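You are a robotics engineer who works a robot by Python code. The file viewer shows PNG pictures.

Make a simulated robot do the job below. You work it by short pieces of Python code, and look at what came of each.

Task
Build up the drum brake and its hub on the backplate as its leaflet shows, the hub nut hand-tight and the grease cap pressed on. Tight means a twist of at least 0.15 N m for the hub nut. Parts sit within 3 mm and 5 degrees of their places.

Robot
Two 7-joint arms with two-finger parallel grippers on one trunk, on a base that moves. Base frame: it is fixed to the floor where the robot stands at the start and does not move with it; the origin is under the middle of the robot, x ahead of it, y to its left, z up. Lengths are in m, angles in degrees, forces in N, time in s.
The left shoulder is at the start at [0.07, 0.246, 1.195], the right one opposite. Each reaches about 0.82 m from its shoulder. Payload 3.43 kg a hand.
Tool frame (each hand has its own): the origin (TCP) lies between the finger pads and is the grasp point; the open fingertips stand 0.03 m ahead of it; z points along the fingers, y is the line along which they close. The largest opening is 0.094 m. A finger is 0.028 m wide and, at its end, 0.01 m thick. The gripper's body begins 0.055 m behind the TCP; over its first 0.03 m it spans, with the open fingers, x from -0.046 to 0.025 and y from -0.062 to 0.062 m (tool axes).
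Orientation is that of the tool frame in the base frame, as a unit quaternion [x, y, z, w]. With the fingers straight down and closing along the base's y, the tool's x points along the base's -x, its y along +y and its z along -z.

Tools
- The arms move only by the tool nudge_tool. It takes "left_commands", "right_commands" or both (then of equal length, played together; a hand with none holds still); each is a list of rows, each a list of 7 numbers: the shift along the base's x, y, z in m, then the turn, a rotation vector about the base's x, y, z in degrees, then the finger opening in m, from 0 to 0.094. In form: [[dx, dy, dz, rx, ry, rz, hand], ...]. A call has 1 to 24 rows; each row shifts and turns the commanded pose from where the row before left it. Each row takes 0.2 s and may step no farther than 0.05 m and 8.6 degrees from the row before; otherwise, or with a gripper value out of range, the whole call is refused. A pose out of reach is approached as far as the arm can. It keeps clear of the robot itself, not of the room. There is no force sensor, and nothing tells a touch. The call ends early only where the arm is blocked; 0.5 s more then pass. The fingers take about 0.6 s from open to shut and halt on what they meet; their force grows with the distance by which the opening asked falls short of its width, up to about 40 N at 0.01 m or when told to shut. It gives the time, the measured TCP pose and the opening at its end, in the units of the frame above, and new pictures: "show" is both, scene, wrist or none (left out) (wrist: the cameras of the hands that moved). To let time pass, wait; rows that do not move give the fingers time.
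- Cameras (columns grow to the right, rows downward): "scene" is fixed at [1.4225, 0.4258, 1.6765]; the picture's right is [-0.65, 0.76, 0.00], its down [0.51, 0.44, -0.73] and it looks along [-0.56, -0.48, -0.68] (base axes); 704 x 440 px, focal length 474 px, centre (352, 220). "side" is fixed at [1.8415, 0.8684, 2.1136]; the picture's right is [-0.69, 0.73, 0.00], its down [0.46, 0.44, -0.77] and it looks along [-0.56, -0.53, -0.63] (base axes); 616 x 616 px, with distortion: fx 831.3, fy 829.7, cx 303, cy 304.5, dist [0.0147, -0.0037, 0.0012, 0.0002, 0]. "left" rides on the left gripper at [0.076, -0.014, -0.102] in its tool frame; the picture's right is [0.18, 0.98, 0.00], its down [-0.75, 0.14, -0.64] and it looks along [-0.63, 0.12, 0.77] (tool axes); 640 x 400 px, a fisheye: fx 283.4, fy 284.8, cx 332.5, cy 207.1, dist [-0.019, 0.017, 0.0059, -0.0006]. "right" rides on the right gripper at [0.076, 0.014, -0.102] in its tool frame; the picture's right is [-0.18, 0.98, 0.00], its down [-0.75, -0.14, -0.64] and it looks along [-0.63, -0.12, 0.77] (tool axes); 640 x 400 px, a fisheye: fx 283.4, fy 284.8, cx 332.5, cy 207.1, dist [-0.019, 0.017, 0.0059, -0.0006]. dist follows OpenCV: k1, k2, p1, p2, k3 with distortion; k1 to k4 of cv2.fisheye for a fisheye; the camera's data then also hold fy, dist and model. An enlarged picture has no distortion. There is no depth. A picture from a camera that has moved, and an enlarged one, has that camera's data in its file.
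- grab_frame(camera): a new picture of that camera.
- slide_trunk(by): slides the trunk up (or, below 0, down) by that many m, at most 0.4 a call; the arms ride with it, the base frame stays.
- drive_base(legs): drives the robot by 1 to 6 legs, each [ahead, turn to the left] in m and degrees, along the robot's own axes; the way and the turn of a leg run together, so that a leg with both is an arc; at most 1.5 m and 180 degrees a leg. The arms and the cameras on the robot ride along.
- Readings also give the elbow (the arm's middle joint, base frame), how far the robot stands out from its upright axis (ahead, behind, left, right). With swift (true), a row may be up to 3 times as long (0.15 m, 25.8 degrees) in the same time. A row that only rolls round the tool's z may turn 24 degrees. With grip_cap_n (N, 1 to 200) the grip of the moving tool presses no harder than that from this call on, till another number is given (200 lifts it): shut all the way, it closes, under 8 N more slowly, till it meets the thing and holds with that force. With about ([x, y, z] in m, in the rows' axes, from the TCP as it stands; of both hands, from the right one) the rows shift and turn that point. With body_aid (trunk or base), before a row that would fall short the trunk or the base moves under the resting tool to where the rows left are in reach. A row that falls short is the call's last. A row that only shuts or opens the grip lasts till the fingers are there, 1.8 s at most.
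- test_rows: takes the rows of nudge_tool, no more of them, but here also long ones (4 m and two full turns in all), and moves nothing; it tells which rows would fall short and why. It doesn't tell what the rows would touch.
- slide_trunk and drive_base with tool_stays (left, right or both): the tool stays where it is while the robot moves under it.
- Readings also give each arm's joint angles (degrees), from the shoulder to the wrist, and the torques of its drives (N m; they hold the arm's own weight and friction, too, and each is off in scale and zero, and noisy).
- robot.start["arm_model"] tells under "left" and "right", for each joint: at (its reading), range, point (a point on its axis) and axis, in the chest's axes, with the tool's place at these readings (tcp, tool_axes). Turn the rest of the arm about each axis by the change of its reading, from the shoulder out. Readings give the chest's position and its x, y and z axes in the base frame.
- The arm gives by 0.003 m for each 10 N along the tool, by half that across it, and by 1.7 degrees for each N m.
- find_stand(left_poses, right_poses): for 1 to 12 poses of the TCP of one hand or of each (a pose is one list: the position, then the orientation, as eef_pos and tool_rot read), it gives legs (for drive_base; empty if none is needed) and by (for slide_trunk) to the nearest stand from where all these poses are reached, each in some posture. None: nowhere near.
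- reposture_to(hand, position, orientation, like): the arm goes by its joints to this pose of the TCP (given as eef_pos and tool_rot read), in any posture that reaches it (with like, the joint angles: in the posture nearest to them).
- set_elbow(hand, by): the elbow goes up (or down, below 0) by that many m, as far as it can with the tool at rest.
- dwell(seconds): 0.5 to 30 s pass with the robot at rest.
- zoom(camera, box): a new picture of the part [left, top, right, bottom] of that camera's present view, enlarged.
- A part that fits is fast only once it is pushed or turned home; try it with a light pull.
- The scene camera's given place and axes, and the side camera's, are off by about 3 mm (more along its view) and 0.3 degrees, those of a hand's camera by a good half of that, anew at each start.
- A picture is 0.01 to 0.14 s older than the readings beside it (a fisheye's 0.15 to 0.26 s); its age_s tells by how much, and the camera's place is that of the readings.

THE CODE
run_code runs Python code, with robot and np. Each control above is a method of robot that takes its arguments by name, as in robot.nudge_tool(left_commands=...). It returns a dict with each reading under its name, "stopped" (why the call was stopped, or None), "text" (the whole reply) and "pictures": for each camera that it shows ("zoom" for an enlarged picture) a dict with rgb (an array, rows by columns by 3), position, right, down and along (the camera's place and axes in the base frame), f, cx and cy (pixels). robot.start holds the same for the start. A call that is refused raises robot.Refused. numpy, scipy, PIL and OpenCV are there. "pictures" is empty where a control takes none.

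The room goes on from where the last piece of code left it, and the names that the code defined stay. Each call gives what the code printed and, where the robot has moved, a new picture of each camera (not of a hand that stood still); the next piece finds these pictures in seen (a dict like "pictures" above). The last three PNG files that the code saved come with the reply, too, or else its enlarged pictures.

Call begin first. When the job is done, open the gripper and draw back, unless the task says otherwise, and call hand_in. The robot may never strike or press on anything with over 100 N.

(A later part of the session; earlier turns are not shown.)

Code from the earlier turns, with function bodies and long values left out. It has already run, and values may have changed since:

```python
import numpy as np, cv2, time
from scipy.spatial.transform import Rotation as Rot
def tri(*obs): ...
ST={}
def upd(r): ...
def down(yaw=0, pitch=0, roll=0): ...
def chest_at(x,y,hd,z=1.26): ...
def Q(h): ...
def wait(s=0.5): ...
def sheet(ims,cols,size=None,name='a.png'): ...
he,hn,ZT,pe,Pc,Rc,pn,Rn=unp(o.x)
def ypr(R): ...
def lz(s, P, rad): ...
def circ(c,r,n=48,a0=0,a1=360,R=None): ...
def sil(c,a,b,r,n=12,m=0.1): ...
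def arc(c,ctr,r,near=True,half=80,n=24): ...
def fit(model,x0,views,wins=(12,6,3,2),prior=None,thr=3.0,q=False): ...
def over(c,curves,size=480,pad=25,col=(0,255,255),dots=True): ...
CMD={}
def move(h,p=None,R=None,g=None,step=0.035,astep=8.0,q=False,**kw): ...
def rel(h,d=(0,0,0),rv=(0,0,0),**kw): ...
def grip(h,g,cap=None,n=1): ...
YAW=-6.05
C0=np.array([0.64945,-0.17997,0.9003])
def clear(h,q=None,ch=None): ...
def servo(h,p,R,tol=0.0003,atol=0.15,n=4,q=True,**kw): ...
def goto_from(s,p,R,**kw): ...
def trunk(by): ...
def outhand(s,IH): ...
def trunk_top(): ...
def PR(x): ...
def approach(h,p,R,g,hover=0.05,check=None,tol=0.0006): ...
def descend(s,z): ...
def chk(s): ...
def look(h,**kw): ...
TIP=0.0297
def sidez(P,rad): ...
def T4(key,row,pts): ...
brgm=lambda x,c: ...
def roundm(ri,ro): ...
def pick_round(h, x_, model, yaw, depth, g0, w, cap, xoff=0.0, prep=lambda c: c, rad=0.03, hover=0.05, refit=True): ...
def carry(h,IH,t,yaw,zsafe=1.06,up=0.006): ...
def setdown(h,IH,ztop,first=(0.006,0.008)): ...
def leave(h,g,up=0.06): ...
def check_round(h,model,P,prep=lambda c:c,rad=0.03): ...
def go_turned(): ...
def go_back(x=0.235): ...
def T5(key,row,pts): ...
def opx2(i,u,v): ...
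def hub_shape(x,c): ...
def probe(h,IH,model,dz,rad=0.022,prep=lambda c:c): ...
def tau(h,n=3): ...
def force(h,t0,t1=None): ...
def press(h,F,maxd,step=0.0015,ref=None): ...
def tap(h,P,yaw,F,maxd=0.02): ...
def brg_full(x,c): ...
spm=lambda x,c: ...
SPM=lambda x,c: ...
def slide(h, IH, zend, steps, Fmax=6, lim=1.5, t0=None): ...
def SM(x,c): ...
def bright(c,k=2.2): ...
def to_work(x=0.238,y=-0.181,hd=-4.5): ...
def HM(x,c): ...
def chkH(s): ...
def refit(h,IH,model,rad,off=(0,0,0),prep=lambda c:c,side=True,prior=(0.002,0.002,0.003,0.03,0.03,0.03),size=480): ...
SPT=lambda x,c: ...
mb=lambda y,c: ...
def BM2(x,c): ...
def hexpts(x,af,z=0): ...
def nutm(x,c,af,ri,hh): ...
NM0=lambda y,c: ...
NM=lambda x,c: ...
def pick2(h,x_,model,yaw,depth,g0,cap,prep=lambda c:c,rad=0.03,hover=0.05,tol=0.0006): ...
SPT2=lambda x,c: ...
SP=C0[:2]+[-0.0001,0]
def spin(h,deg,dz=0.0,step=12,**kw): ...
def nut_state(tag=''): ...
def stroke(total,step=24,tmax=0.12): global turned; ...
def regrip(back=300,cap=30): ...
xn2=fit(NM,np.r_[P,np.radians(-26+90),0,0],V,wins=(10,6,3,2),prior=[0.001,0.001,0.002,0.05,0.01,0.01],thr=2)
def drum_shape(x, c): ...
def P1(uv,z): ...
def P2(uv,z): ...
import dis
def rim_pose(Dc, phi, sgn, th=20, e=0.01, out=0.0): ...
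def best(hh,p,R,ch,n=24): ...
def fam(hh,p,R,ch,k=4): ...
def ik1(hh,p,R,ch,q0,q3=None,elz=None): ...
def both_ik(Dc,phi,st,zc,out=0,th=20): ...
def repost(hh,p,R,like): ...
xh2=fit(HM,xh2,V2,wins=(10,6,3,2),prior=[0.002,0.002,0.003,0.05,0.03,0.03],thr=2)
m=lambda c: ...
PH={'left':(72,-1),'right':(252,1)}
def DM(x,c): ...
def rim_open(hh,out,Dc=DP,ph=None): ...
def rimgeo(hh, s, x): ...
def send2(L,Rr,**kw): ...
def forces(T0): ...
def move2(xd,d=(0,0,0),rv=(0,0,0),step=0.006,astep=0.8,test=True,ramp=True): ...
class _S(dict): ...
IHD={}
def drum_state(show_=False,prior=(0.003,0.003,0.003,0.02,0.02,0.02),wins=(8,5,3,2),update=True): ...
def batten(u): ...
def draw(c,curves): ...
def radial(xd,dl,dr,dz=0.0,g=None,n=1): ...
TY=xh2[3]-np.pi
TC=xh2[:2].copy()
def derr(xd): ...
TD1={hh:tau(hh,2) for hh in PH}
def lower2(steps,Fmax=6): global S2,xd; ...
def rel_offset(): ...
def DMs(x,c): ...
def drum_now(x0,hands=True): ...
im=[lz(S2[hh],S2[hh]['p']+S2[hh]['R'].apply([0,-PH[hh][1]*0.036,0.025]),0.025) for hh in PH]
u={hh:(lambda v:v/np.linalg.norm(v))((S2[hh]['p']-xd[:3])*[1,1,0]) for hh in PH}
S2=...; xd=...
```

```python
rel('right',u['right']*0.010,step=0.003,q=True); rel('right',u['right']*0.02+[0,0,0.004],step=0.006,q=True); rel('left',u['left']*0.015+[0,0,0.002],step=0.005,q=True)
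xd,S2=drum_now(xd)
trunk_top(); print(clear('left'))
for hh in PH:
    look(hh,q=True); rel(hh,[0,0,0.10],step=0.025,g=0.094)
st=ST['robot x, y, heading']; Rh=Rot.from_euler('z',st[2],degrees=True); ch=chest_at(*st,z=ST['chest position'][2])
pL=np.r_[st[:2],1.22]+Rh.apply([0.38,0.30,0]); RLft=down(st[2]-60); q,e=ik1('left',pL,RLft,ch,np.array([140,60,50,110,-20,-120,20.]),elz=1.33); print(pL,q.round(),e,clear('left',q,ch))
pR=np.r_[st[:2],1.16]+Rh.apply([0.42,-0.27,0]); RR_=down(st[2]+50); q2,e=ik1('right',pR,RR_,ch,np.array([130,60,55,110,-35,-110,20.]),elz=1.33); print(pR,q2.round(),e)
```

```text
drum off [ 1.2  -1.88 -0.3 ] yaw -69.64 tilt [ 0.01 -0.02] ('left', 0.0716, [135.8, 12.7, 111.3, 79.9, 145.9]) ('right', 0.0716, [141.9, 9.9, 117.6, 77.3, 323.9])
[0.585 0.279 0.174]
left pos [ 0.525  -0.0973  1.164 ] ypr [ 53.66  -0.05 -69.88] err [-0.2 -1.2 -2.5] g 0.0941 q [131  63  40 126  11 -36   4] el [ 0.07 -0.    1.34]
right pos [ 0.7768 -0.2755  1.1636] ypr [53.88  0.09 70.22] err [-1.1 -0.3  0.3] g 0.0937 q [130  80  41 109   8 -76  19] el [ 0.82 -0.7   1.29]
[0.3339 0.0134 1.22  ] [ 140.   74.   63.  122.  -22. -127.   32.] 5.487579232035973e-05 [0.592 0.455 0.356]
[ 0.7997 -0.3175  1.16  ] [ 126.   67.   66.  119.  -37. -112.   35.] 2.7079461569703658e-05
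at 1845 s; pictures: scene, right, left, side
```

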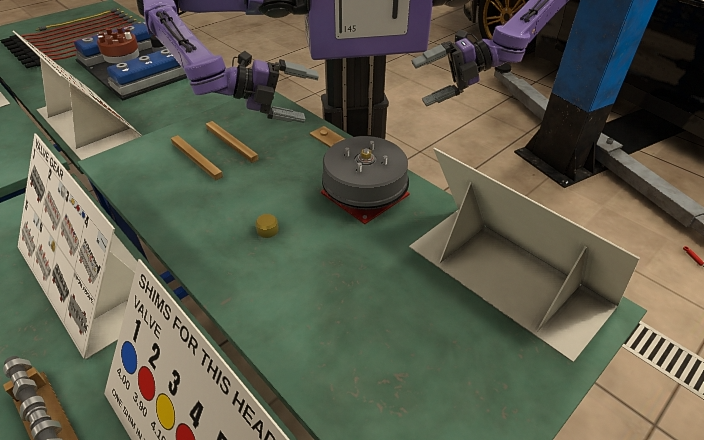

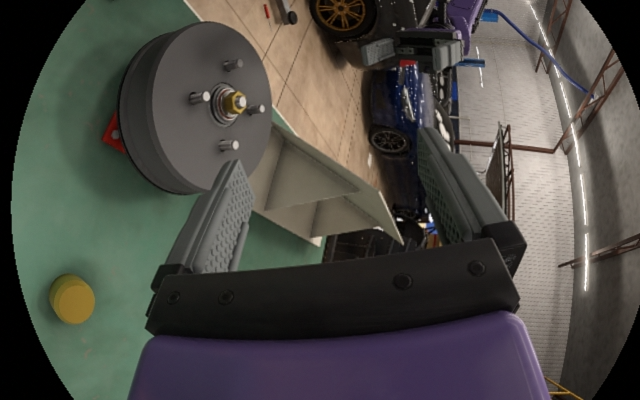

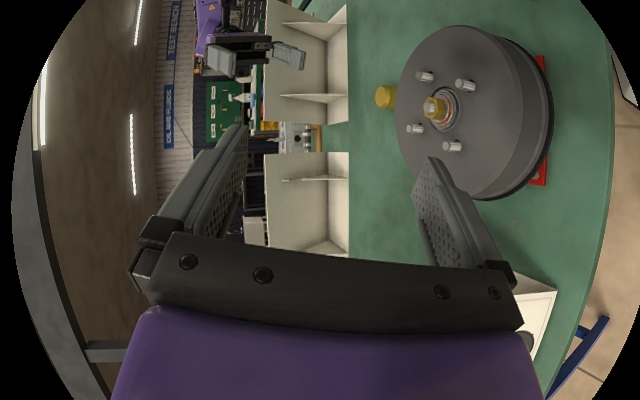

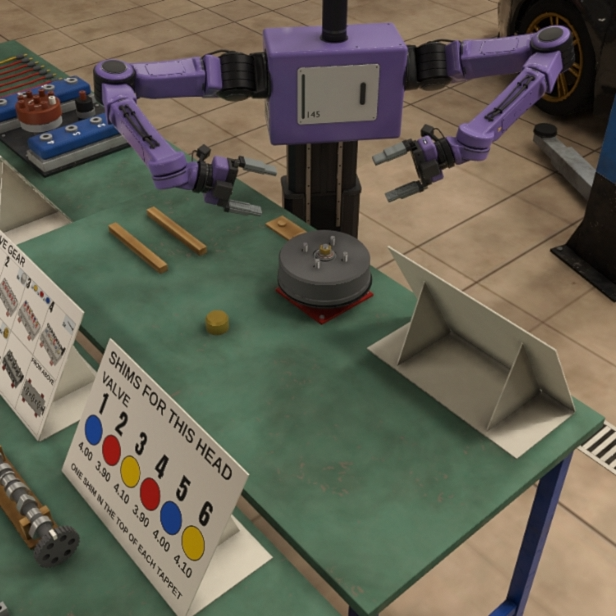

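```python
repost('left',pL,RLft,q); repost('right',pR,RR_,q2); h='right'
move(h,[0.665,-0.20,1.09],down(110)); 
def HS(x,c):
    R=PR(x); f=lambda v:x[:3]+R.apply(v)
    return [circ(x[:3],0.021,30,R=R),circ(x[:3],0.02405,36,R=R)]+[circ(f([0.0502*np.cos(i*np.pi/2),0.0502*np.sin(i*np.pi/2),0.01705]),0.005,16,R=R) for i in range(4)]
def survey(xd,xh):
    s=look(h); V=[lz(s,np.r_[SP,0.965],0.12),sidez(np.r_[SP,0.95],0.13)]
    xd=fit(DMs,xd,V,wins=(12,6,3,2),prior=[0.002,0.002,0.002,0.03,0.02,0.02],thr=1.5,q=True)
    V2=[lz(s,np.r_[SP,0.975],0.062),sidez(np.r_[SP,0.975],0.066)]; xh=xh.copy(); xh[3]=xd[3]+np.pi
    xh=fit(HS,xh,V2,wins=(10,6,3,2),prior=[0.001,0.001,0.001,0.03,0.01,0.01],thr=1.5,q=True)
    V3=[lz(s,np.r_[SP,0.985],0.026),sidez(np.r_[SP,0.985],0.03)]; xn=fit(NM,xn2,V3,wins=(6,3,2),prior=[0.001,0.001,0.002,0.05,0.01,0.01],thr=2,q=True)
    for nm,x in (('drum',xd),('hub',xh),('nut',xn)): print(' ',nm,'xy',((x[:2]-C0[:2])*1000).round(2),'z %.4f'%x[2],'yaw %.2f'%np.degrees(x[3]),'tilt',np.degrees(x[4:]).round(2))
    sheet([over(k,DMs(xd,k),480,pad=10) for k in V]+[over(V3[0],NM(xn,V3[0]),480,pad=130)]+[over(k,HS(xh,k),480,pad=20) for k in V2]+[over(V3[1],NM(xn,V3[1]),480,pad=130)],3,(480,480))
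    return xd,xh,xn,s
xd,xh3,xn,s=survey(xd,np.r_[xd[:2]*0.5+SP*0.5,xh2[2:]])
```

```text
left pos [0.3338 0.0129 1.2203] ypr [-9.4   0.1   0.12] err [-0.1 -0.5  0.3] g 0.0941 q [ 145   74   59  124  -22 -126   32] el [ 0.01 -0.03  1.33]
right pos [ 0.7999 -0.3173  1.1604] ypr [100.71  -0.07   0.09] err [0.2 0.2 0.4] g 0.0937 q [ 125   69   68  120  -36 -115   38] el [ 0.83 -0.65  1.32]
right pos [ 0.6647 -0.2006  1.0865] ypr [109.95  -0.13   0.19] err [-0.3 -0.6 -3.5] g 0.0937 q [110  39  72 115 -49 -95  43] el [ 0.83 -0.49  1.33]
look right n 33 tcp [ 0.6659 -0.2016  1.088 ] ypr [109.83   0.06   0.17] corr [ 1.1 -0.7  0.1] sd [0.16 0.19 0.11] res 0.34 g 0.0937
  drum xy [ 0.67 -1.74] z 0.9669 yaw -69.64 tilt [0.1  0.05]
  hub xy [ 0.2  -0.55] z 0.9699 yaw 111.11 tilt [0.12 0.07]
  nut xy [-0.09  0.14] z 0.9898 yaw 64.96 tilt [-1.06  1.29]
at 1852 s; pictures: scene, right, left, side, a.png
```

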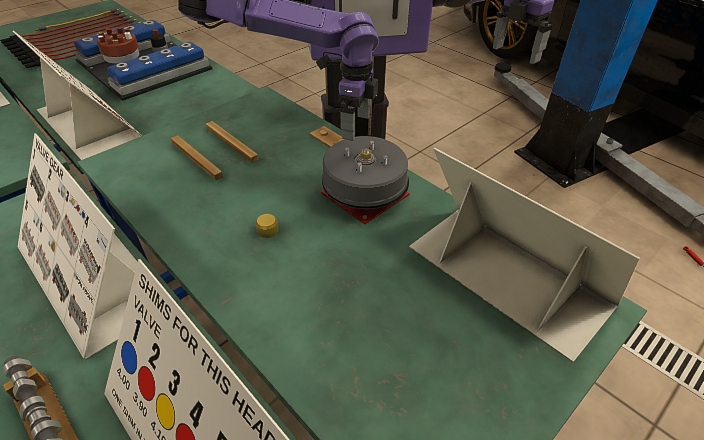

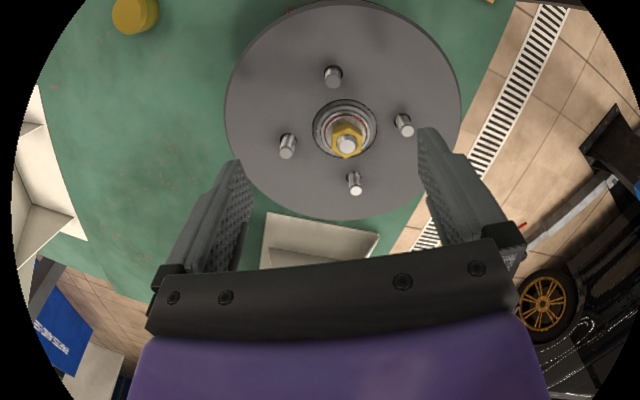

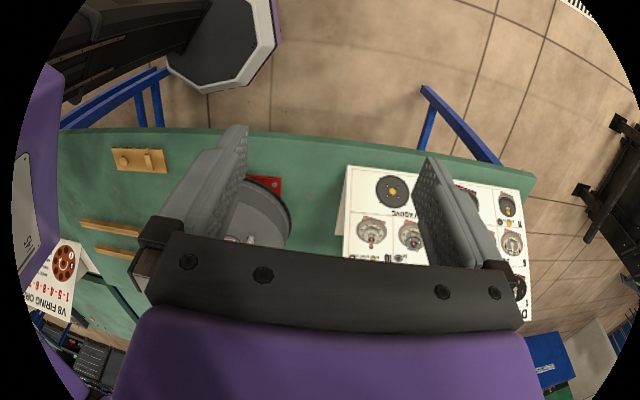

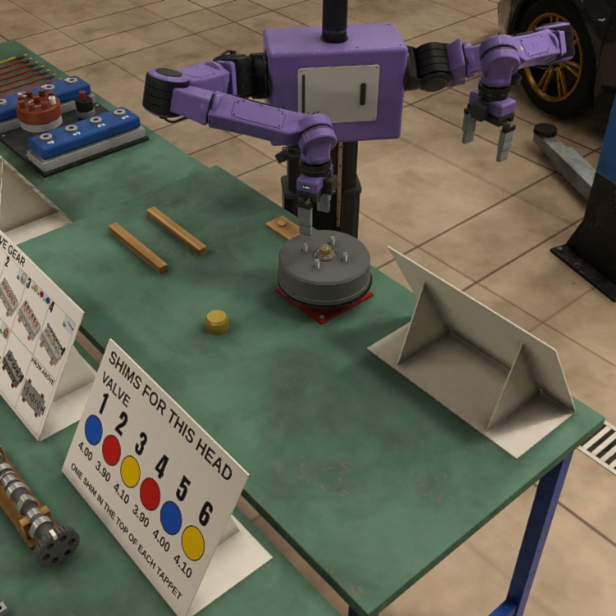

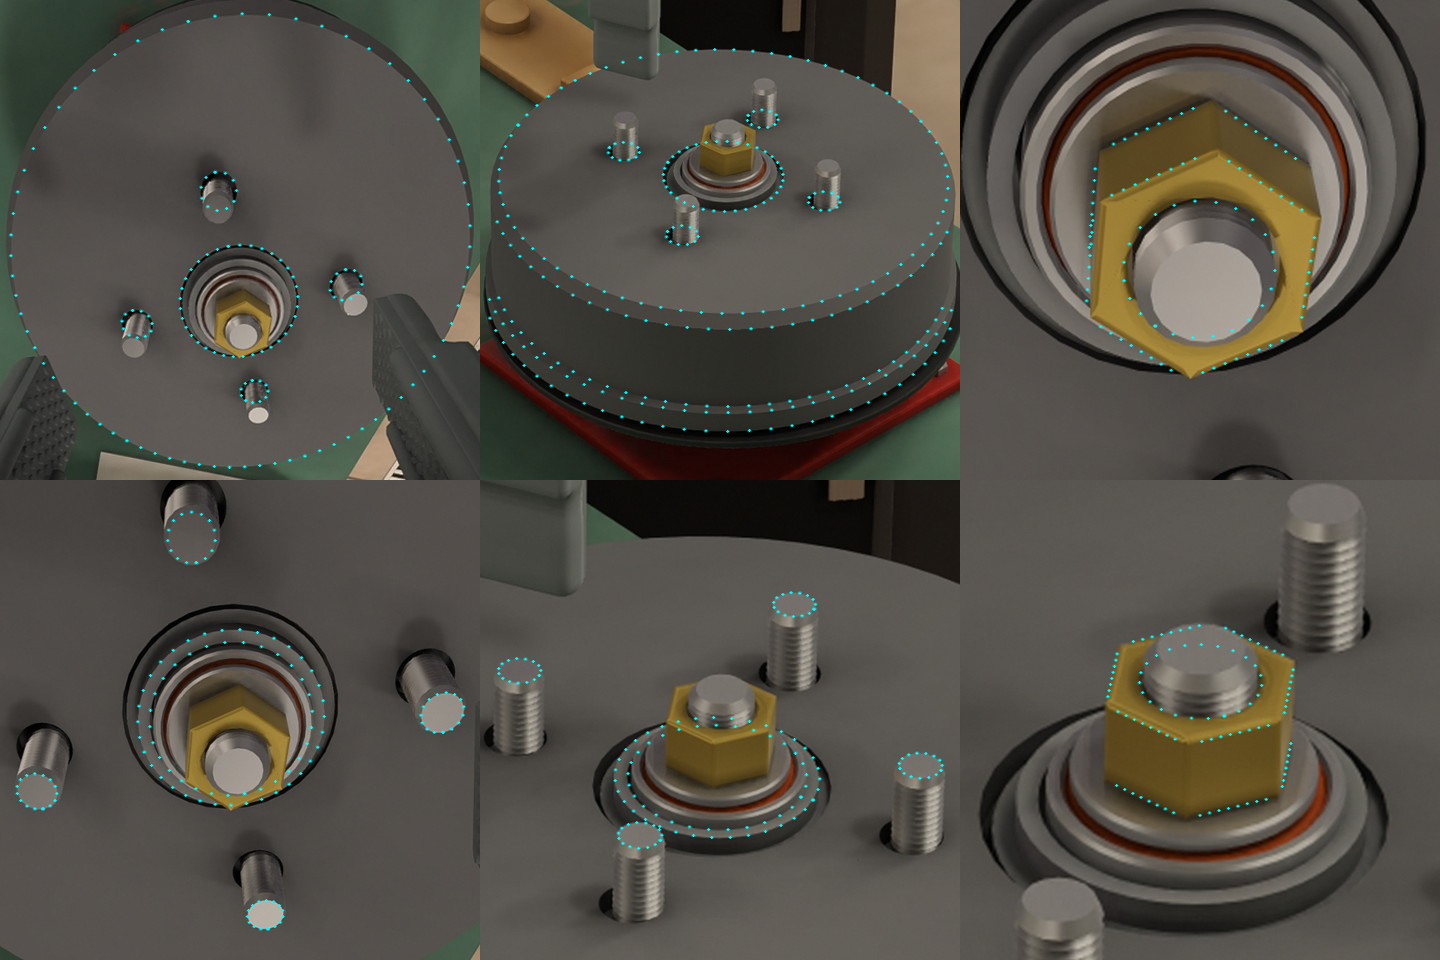

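```python
a=xh3[3]+np.pi; Ps=np.r_[xh3[:2]+0.0502*np.array([np.cos(a),np.sin(a)]),0.973+TIP]; Rg=down(np.degrees(xh3[3]))
s=approach(h,Ps,Rg,0.028,hover=0.05,check=None,tol=0.0008); s=descend(s,Ps[2]); print((s['p']-Ps)*1000)
grip(h,0.0,cap=10); t0=tau(h,2)
need=(YAW+135)-np.degrees(xh3[3]); print(need); n=12
for part in range(3):
    p0,R0=CMD[h]; c=np.r_[xh3[:2],p0[2]]; rows=[]; pp=p0
    for i in range(1,5):
        pn=c+Rot.from_euler('z',need/n*i,degrees=True).apply(p0-c); rows.append([float(v) for v in (pn-pp)]+[0,0,float(need/n),0.0]); pp=pn
    r=upd(robot.nudge_tool(right_commands=rows)); s=look(h,q=True); print(ypr(s['R']),s['g'],r['stopped'],force(h,t0).round(1),ST['right_joint torques'][6])
wait(1); leave(h,0.026,up=0.06)
xd[3]+=np.radians(need); move(h,[0.665,-0.20,1.09],down(110),q=True)
xd,xh3,xn,s=survey(xd,xh3)
```

```text
right pos [ 0.6665 -0.227   1.0526] ypr [111.44   0.13  -0.19] err [-1.2  0.4 -0.1] g 0.0617 q [108  43  69 121 -56 -91  42] el [ 0.84 -0.51  1.32]
look right n 37 tcp [ 0.6669 -0.2276  1.0528] ypr [111.39   0.02  -0.21] corr [ 0.4 -0.1 -0.5] sd [0.14 0.15 0.11] res 0.35 g 0.0299
  servo n 36 err mm [ 0.4   0.73 -1.53] deg [-0.04  0.16  0.22]
  servo n 37 err mm [-0.64 -1.53 -0.47] deg [ 0.3  -0.2  -0.29]
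  servo n 36 err mm [-0.3  -0.53 -0.24] deg [-0.03  0.15  0.24]
[ 0.3523  0.3991 -0.4216]
right grip 0.0114
17.84022036925461
[ 6.03 -0.14 -0.05] 0.0115 None [5.  1.8 2.8] -0.01
[ 6.03 -0.32  0.08] 0.0115 None [5.8 2.  3.1] -0.03
[5.75 0.18 0.03] 0.0115 None [ 5.2 -0.   3. ] -0.03
right grip 0.026
right grip 0.0937
look right n 16 tcp [ 0.6677 -0.1982  1.0912] ypr [110.02   0.     0.22] corr [0.2 0.2 0.1] sd [0.23 0.24 0.11] res 0.28 g 0.0937
  drum xy [ 1.28 -1.46] z 0.9668 yaw -55.04 tilt [0.08 0.01]
  hub xy [ 0.64 -0.5 ] z 0.9697 yaw 125.71 tilt [ 0.08 -0.02]
  nut xy [-0.45 -0.45] z 0.9891 yaw 64.70 tilt [-0.26  0.18]
at 1878 s; pictures: scene, right, side, a.png
```

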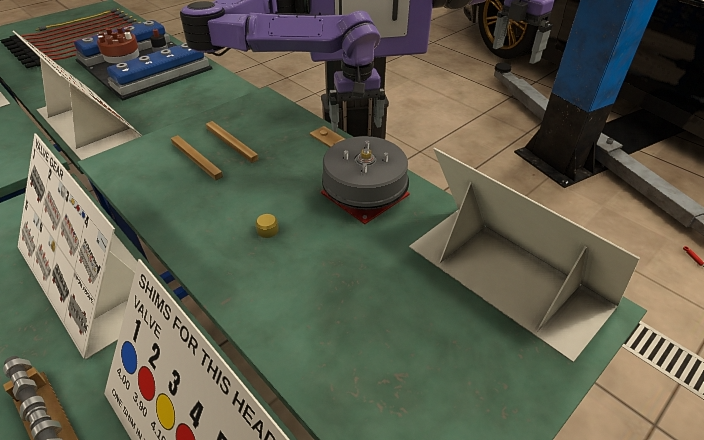

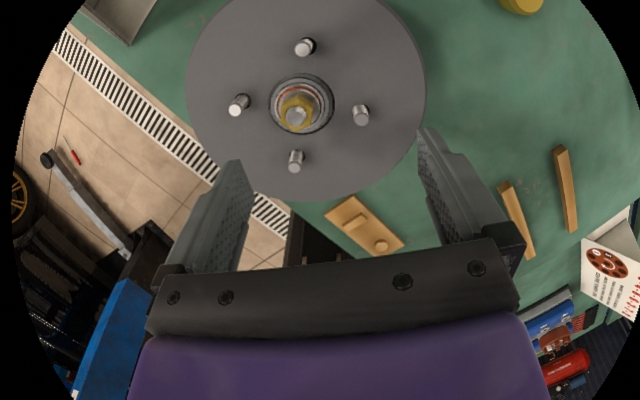

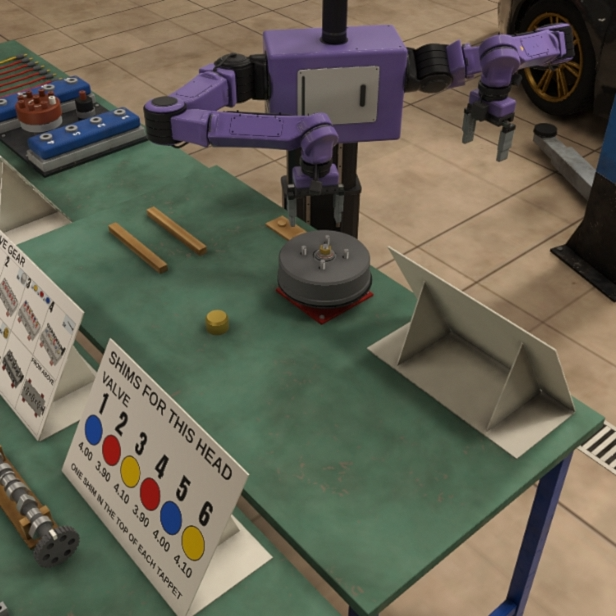

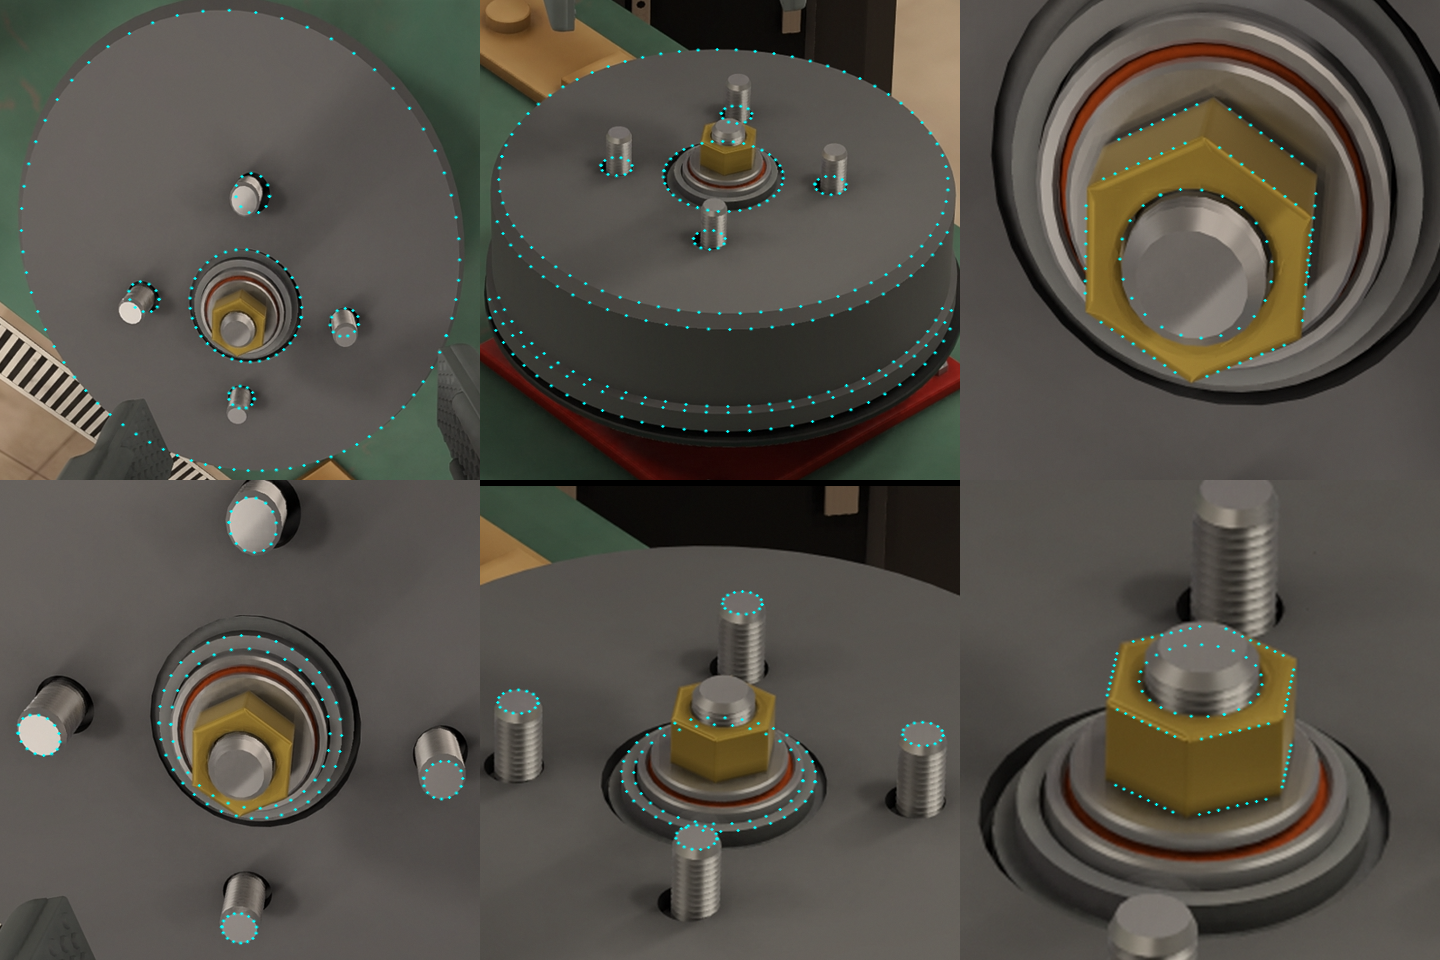

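```python
import types,builtins
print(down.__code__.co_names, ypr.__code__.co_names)
R0=Rot.from_matrix(np.diag([-1.,1,-1]))
print(down(0).as_quat(), ypr(Rot.from_quat(ST['right_tool_rot'])), ypr(Rot.from_quat(ST['left_tool_rot'])), Q(h))
def gnames(co):
    out=set(i.argval for i in dis.get_instructions(co) if i.opname=='LOAD_GLOBAL')
    for c_ in co.co_consts:
        if isinstance(c_,types.CodeType): out|=gnames(c_)
    return out
seenf=set(); data={}
def walk(n):
    if n in seenf or n not in globals(): return
    seenf.add(n); v=globals()[n]
    if isinstance(v,types.FunctionType):
        for m_ in gnames(v.__code__): walk(m_)
    elif not isinstance(v,(types.ModuleType,type)): data[n]=type(v).__name__+str(getattr(v,'shape',''))
for n_ in ['move','rel','look','lz','sidez','fit','over','grip','trunk','drive','approach','descend','carry','align','fk','force','clear','leave','press','refit','slide']: walk(n_)
print(data)
```

```text
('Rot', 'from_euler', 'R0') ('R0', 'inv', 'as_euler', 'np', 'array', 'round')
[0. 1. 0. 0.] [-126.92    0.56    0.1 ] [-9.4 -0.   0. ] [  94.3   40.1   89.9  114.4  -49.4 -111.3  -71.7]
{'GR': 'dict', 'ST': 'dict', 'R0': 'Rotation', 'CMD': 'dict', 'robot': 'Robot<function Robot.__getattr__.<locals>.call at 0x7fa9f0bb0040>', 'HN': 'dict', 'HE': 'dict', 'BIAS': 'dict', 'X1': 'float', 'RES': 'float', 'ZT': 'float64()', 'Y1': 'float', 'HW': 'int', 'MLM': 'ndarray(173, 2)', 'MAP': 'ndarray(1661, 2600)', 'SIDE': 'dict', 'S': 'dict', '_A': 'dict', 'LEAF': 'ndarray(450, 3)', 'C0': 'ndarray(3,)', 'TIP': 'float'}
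at 1878 s; pictures: none, as the robot has not moved
```

```python
def drum_side(x0):
    cs=sidez(np.r_[SP,0.95],0.13); x=fit(DMs,x0,[cs],wins=(12,6,3,2),prior=[0.002,0.002,0.00005,0.05,0.0005,0.0005],thr=1.5,q=True)
    print('  side: drum xy',((x[:2]-C0[:2])*1000).round(2),'yaw %.2f'%(np.degrees(x[3])%90)); return x
look(h); move(h,[0.665,-0.20,1.09],down(126),q=True)
aS=xh3[3]+np.pi; Ps=np.r_[xh3[:2]+0.0502*np.array([np.cos(aS),np.sin(aS)]),0.973+TIP]; Rg=down(np.degrees(xh3[3]))
s=approach(h,Ps,Rg,0.028,hover=0.05,check=None,tol=0.0008); s=descend(s,Ps[2]); print((s['p']-Ps)*1000)
xd=drum_side(xd); grip(h,0.0,cap=10)
for i in range(6):
    rem=(YAW+45-0.35)-np.degrees(xd[3])%90
    if rem<0.5: break
    da=min(max(rem,1.2),3.0); pc=CMD[h][0]; cc=np.r_[SP,pc[2]]; pn=cc+Rot.from_euler('z',da,degrees=True).apply(pc-cc)
    rel(h,pn-pc,[0,0,da],step=0.001,q=True); wait(0.5); xd=drum_side(xd)
leave(h,0.026,up=0.06); move(h,[0.665,-0.20,1.09],down(110),q=True)
xd,xh3,xn,s=survey(xd,xh3)
```

```text
look right n 16 tcp [ 0.6675 -0.1984  1.0911] ypr [-127.04    0.33    0.14] corr [ 0.  -0.  -0.1] sd [0.22 0.24 0.11] res 0.32 g 0.0937
right pos [ 0.6763 -0.2205  1.0477] ypr [126.     0.15  -0.05] err [-3.1  0.7 -5. ] g 0.0278 q [107  43  70 119 -56 -91  25] el [ 0.83 -0.51  1.31]
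look right n 39 tcp [ 0.6769 -0.2208  1.0492] ypr [126.08  -0.06  -0.03] corr [-0.1 -0.4  0.9] sd [0.14 0.14 0.07] res 0.28 g 0.0278
  servo n 40 err mm [-1.3  -0.56 -1.87] deg [0.11 0.07 0.12]
  servo n 39 err mm [-0.46  0.02 -0.85] deg [0.06 0.06 0.12]
  servo n 39 err mm [ 0.91 -0.19  0.27] deg [0.06 0.04 0.11]
  servo n 40 err mm [ 0.12  0.37 -0.82] deg [0.1  0.07 0.14]
  servo n 39 err mm [-0.85  1.25 -0.76] deg [-0.32 -0.25 -0.37]
  servo n 39 err mm [0.1  0.18 0.45] deg [0.07 0.04 0.14]
[-0.4494  0.2205  0.6475]
  side: drum xy [ 1.21 -1.5 ] yaw 34.98
right grip 0.011
  side: drum xy [ 1.25 -1.45] yaw 35.28
  side: drum xy [ 1.24 -1.15] yaw 37.57
  side: drum xy [ 1.21 -0.96] yaw 38.90
right grip 0.0263
right grip 0.0935
look right n 32 tcp [ 0.6648 -0.1994  1.0926] ypr [110.2    0.21   0.1 ] corr [-0.   0.3  1. ] sd [0.16 0.19 0.1 ] res 0.25 g 0.0935
  drum xy [ 1.28 -0.79] z 0.9669 yaw -51.11 tilt [0.1  0.04]
  hub xy [0.43 0.27] z 0.9699 yaw 129.66 tilt [0.08 0.02]
  nut xy [-0.28  0.03] z 0.9896 yaw 65.03 tilt [-0.7  1.6]
at 1905 s; pictures: scene, right, side, a.png
```

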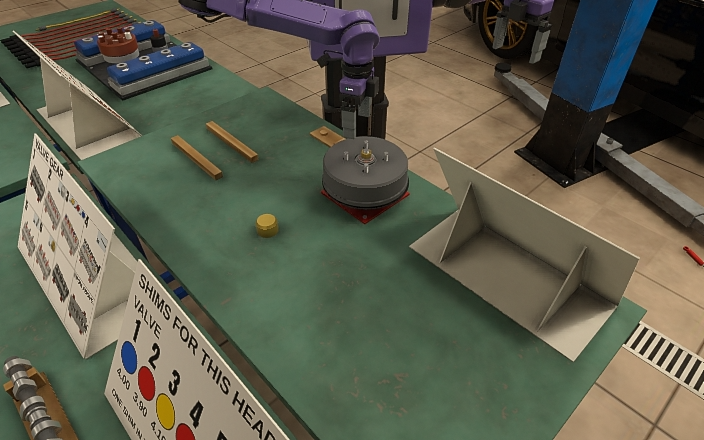

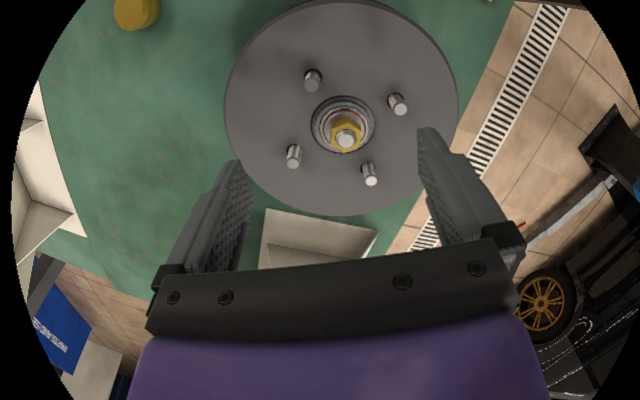

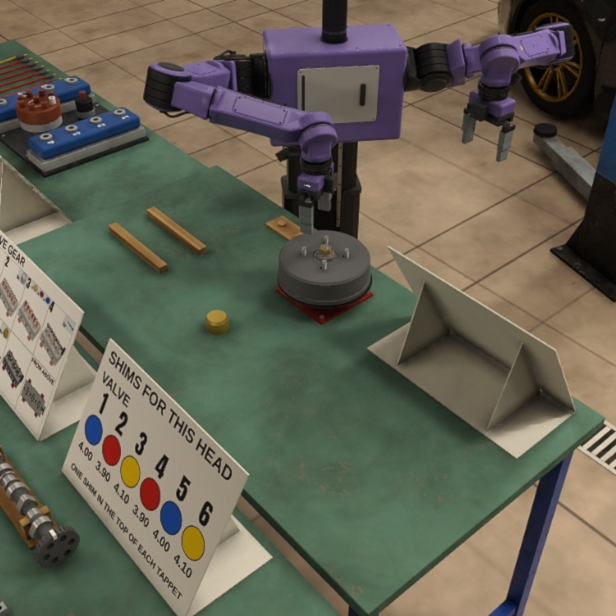

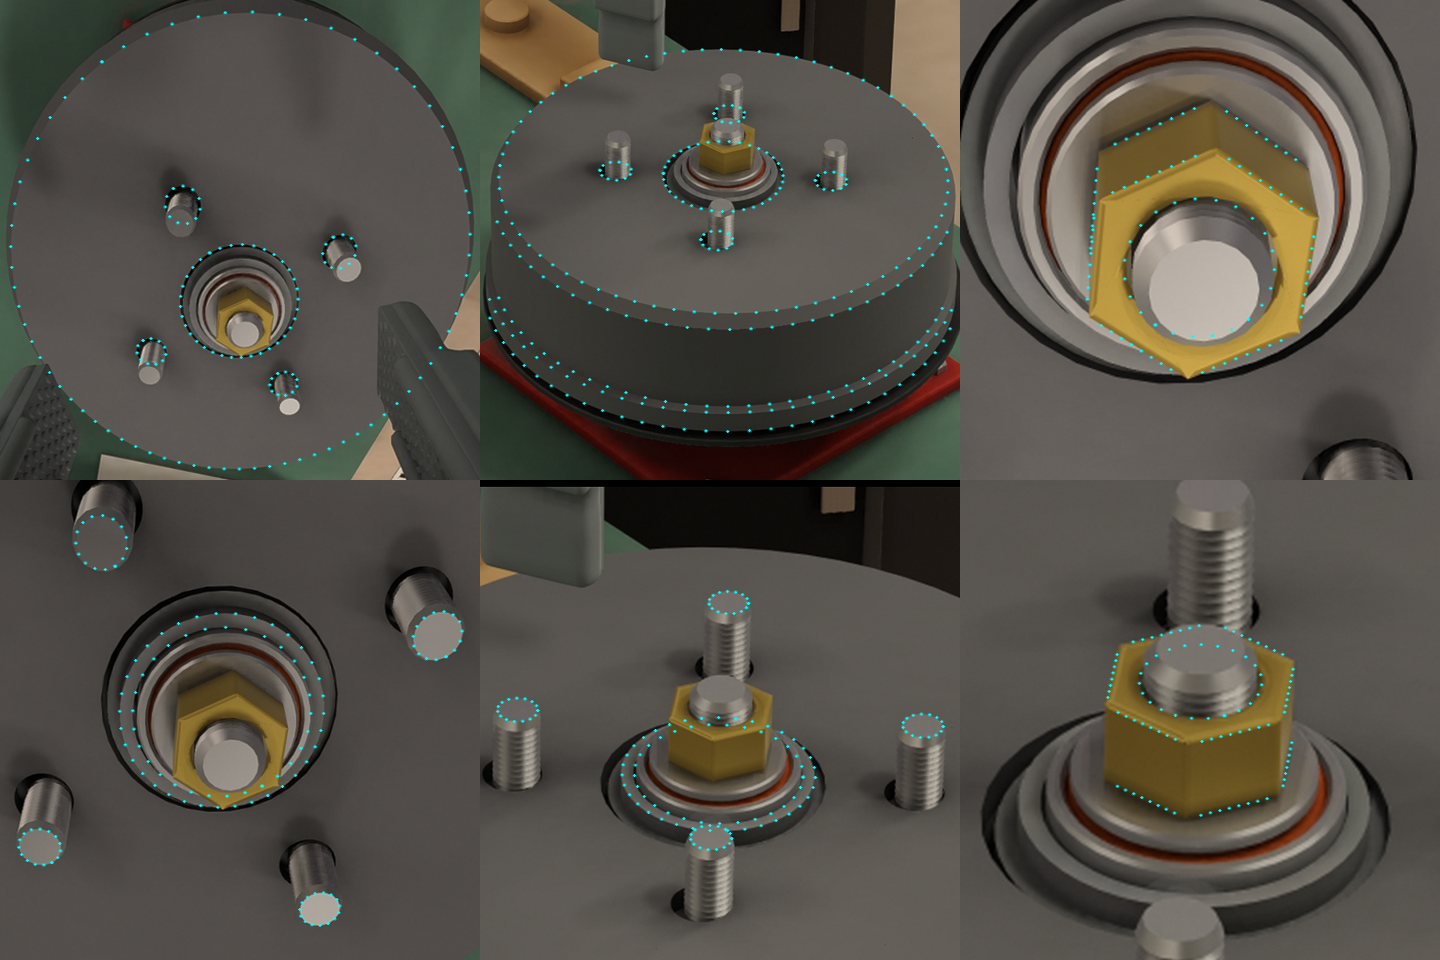

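```python
PC=np.array([0.9146,-0.2764,0.884]); CV=[]
move(h,[0.84,-0.27,1.05],down(70),q=True)
for p_,R_ in [([0.895,-0.31,0.96],down(60)),([0.875,-0.325,0.935],down(52,25))]:
    move(h,p_,R_,q=True); s=look(h); CV.append(lz(s,PC-[0,0,0.017],0.042))
CV.append(sidez(PC-[0,0,0.017],0.042)); sheet(CV,3,(520,520))
```

```text
look right n 22 tcp [ 0.8975 -0.3112  0.9614] ypr [59.96 -0.18 -0.2 ] corr [ 0.  -0.7 -0.8] sd [0.11 0.1  0.05] res 0.31 g 0.0935
look right n 20 tcp [ 0.8731 -0.3261  0.9317] ypr [51.94 25.26  0.09] corr [ 1.  -0.5 -0.3] sd [0.1  0.07 0.06] res 0.45 g 0.0935
at 1910 s; pictures: scene, right, side, a.png
```

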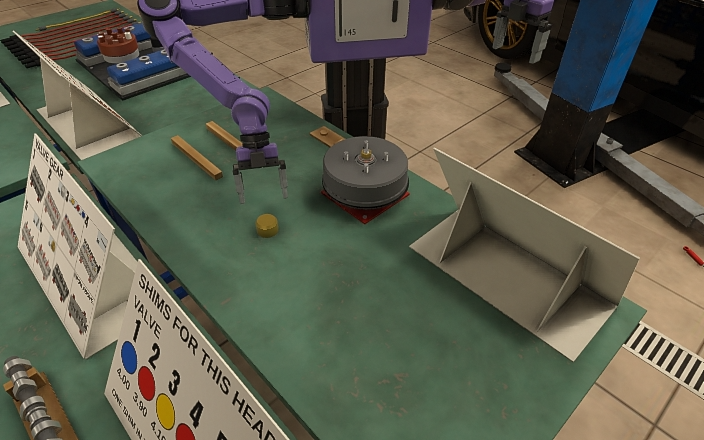

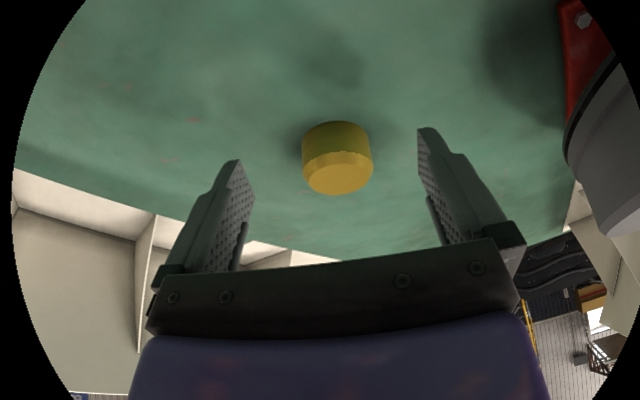

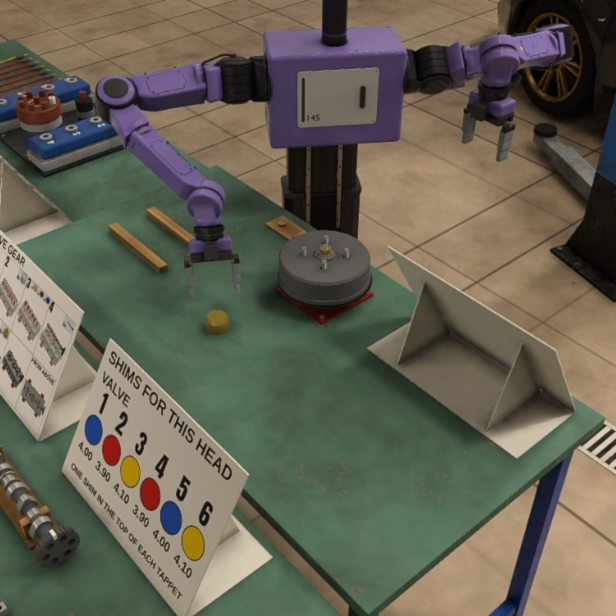

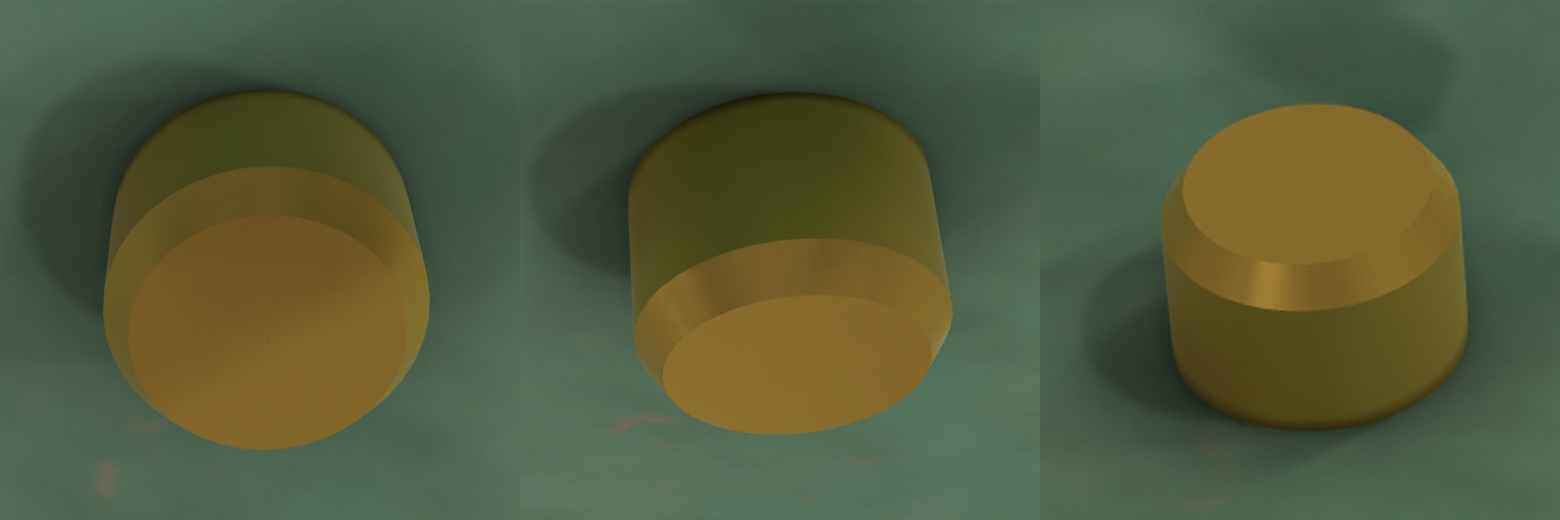

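```python
cap_shape=lambda x,c:[circ(x[:3],x[3],40),arc(c,[x[0],x[1],x[4]],x[5],True,75),arc(c,[x[0],x[1],ZT+0.0003],x[5],True,65)]+sil(c,[x[0],x[1],ZT+0.003],[x[0],x[1],x[4]],x[5])
kk=CV[0]['rgb'].shape[1]/520; Pc0=tri((CV[0],np.array([267,340])*kk),(CV[1],np.array([279,372])*kk),(CV[2],np.array([268,184])*kk)); print(Pc0)
xc=fit(cap_shape,np.r_[Pc0[0],0.0215,Pc0[0][2]-0.006,0.026],CV,wins=(14,8,4,2),thr=2); print('height',xc[2]-ZT)
sheet([over(c_,cap_shape(xc,c_),520,pad=40) for c_ in CV],3)
```

```text
(array([ 0.9148, -0.2733,  0.8846]), array([0.0008, 0.0007, 0.0012]))
fit [0.91464, -0.27454, 0.88556, 0.02206, 0.87861, 0.02656] sd [0.01 0.01 0.01 0.01 0.02 0.01] n 318 / 336 med px 0.34
height 0.035227685330391556
at 1910 s; pictures: a.png
```

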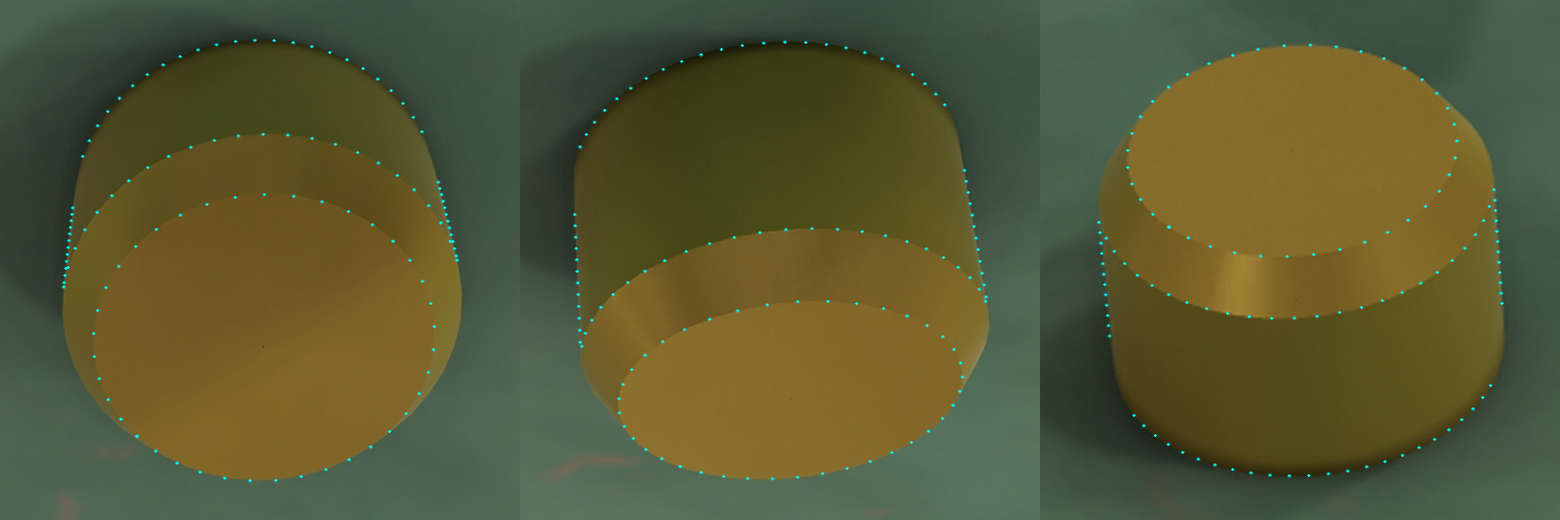

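```python
rel(h,[0,0,0.03],q=True); move(h,[0.84,-0.33,1.04],down(90),q=True)
dv=(xd[:2]-xh3[:2]); dv/=np.linalg.norm(dv); dv=(dv+np.array([0.85,-0.52]))/2; dv/=np.linalg.norm(dv); print(dv)
yawP=np.degrees(np.arctan2(-dv[1],-dv[0])); Pp=np.r_[xd[:2]+dv*(0.1083+0.014+0.004),0.940+TIP]
move(h,Pp+np.r_[dv*0.01,0.07],down(yawP),g=0.0,q=True); s=look(h); goto_from(s,Pp+np.r_[dv*0.004,0],down(yawP),step=0.015,q=True)
s=servo(h,Pp,down(yawP),tol=0.0008,atol=0.6,n=4); t0=tau(h,2)
def hub_side(x0):
    cs=sidez(np.r_[SP,0.975],0.066); x=fit(HS,x0,[cs],wins=(8,5,3,2),prior=[0.002,0.002,0.00005,0.05,0.0005,0.0005],thr=1.5,q=True); return x
xd_s=drum_side(xd); xh_s=hub_side(xh3); d0=(xd_s[:2]-xh_s[:2])@dv; print('rel',d0*1000)
for i in range(14):
    rel(h,np.r_[-dv*0.0012,0],q=True); wait(0.5); F=force(h,t0); xd_s=drum_side(xd_s); xh_s=hub_side(xh_s); dr=(xd_s[:2]-xh_s[:2])@dv
    print('  push %.1f'%(1.2*(i+1)),'F',F.round(1),'hub',((xh_s[:2]-C0[:2])*1000).round(2),'rel %.2f'%(dr*1000))
    if dr<0.0004 or np.linalg.norm(F[:2])>32: break
s=look(h,q=True); rel(h,np.r_[dv*0.015,0],step=0.005,q=True); rel(h,[0,0,0.09],step=0.03,q=True); look(h,q=True)
move(h,[0.665,-0.20,1.09],down(110),g=0.094,q=True); xd,xh3,xn,s=survey(xd_s,xh_s)
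```

```text
[ 0.7506 -0.6608]
look right n 67 tcp [ 0.753  -0.2674  1.0387] ypr [138.56  -0.43   0.12] corr [ 0.3 -0.6 -0.7] sd [0.1  0.09 0.04] res 0.27 g 0.0
  servo n 61 err mm [-5.53  5.17  0.01] deg [-0.3   0.25  0.15]
  servo n 59 err mm [ 0.63  0.25 -0.75] deg [ 0.04 -0.14 -0.35]
  side: drum xy [ 1.32 -0.87] yaw 38.89
rel 1.183792330515698
  side: drum xy [ 1.31 -0.89] yaw 38.92
  push 1.2 F [-0.   0.4 -0.3] hub [0.66 0.17] rel 1.19
  side: drum xy [ 1.28 -0.91] yaw 38.85
  push 2.4 F [-1.8  2.5 -1.6] hub [0.65 0.17] rel 1.18
  side: drum xy [ 1.26 -0.9 ] yaw 38.95
  push 3.6 F [-3.5  5.  -2. ] hub [0.64 0.19] rel 1.19
  side: drum xy [ 1.22 -0.87] yaw 39.05
  push 4.8 F [-5.1  6.8 -2.4] hub [0.62 0.24] rel 1.18
  side: drum xy [ 1.16 -0.83] yaw 39.02
  push 6.0 F [-6.1  8.  -2.5] hub [0.59 0.29] rel 1.17
  side: drum xy [-0.09  0.12] yaw 39.33
  push 7.2 F [-8.1  6.7 -1.5] hub [0.49 0.34] rel -0.30
look right n 33 tcp [ 0.6626 -0.1992  1.0895] ypr [110.1    0.03   0.13] corr [-0.9  0.6  0.8] sd [0.17 0.2  0.11] res 0.35 g 0.0935
  drum xy [0.04 0.44] z 0.9670 yaw -50.80 tilt [0.09 0.06]
  hub xy [0.4  0.49] z 0.9700 yaw 129.89 tilt [0.02 0.05]
  nut xy [-0.45  0.06] z 0.9896 yaw 64.84 tilt [-0.5   0.58]
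at 1931 s; pictures: scene, right, side, a.png
```

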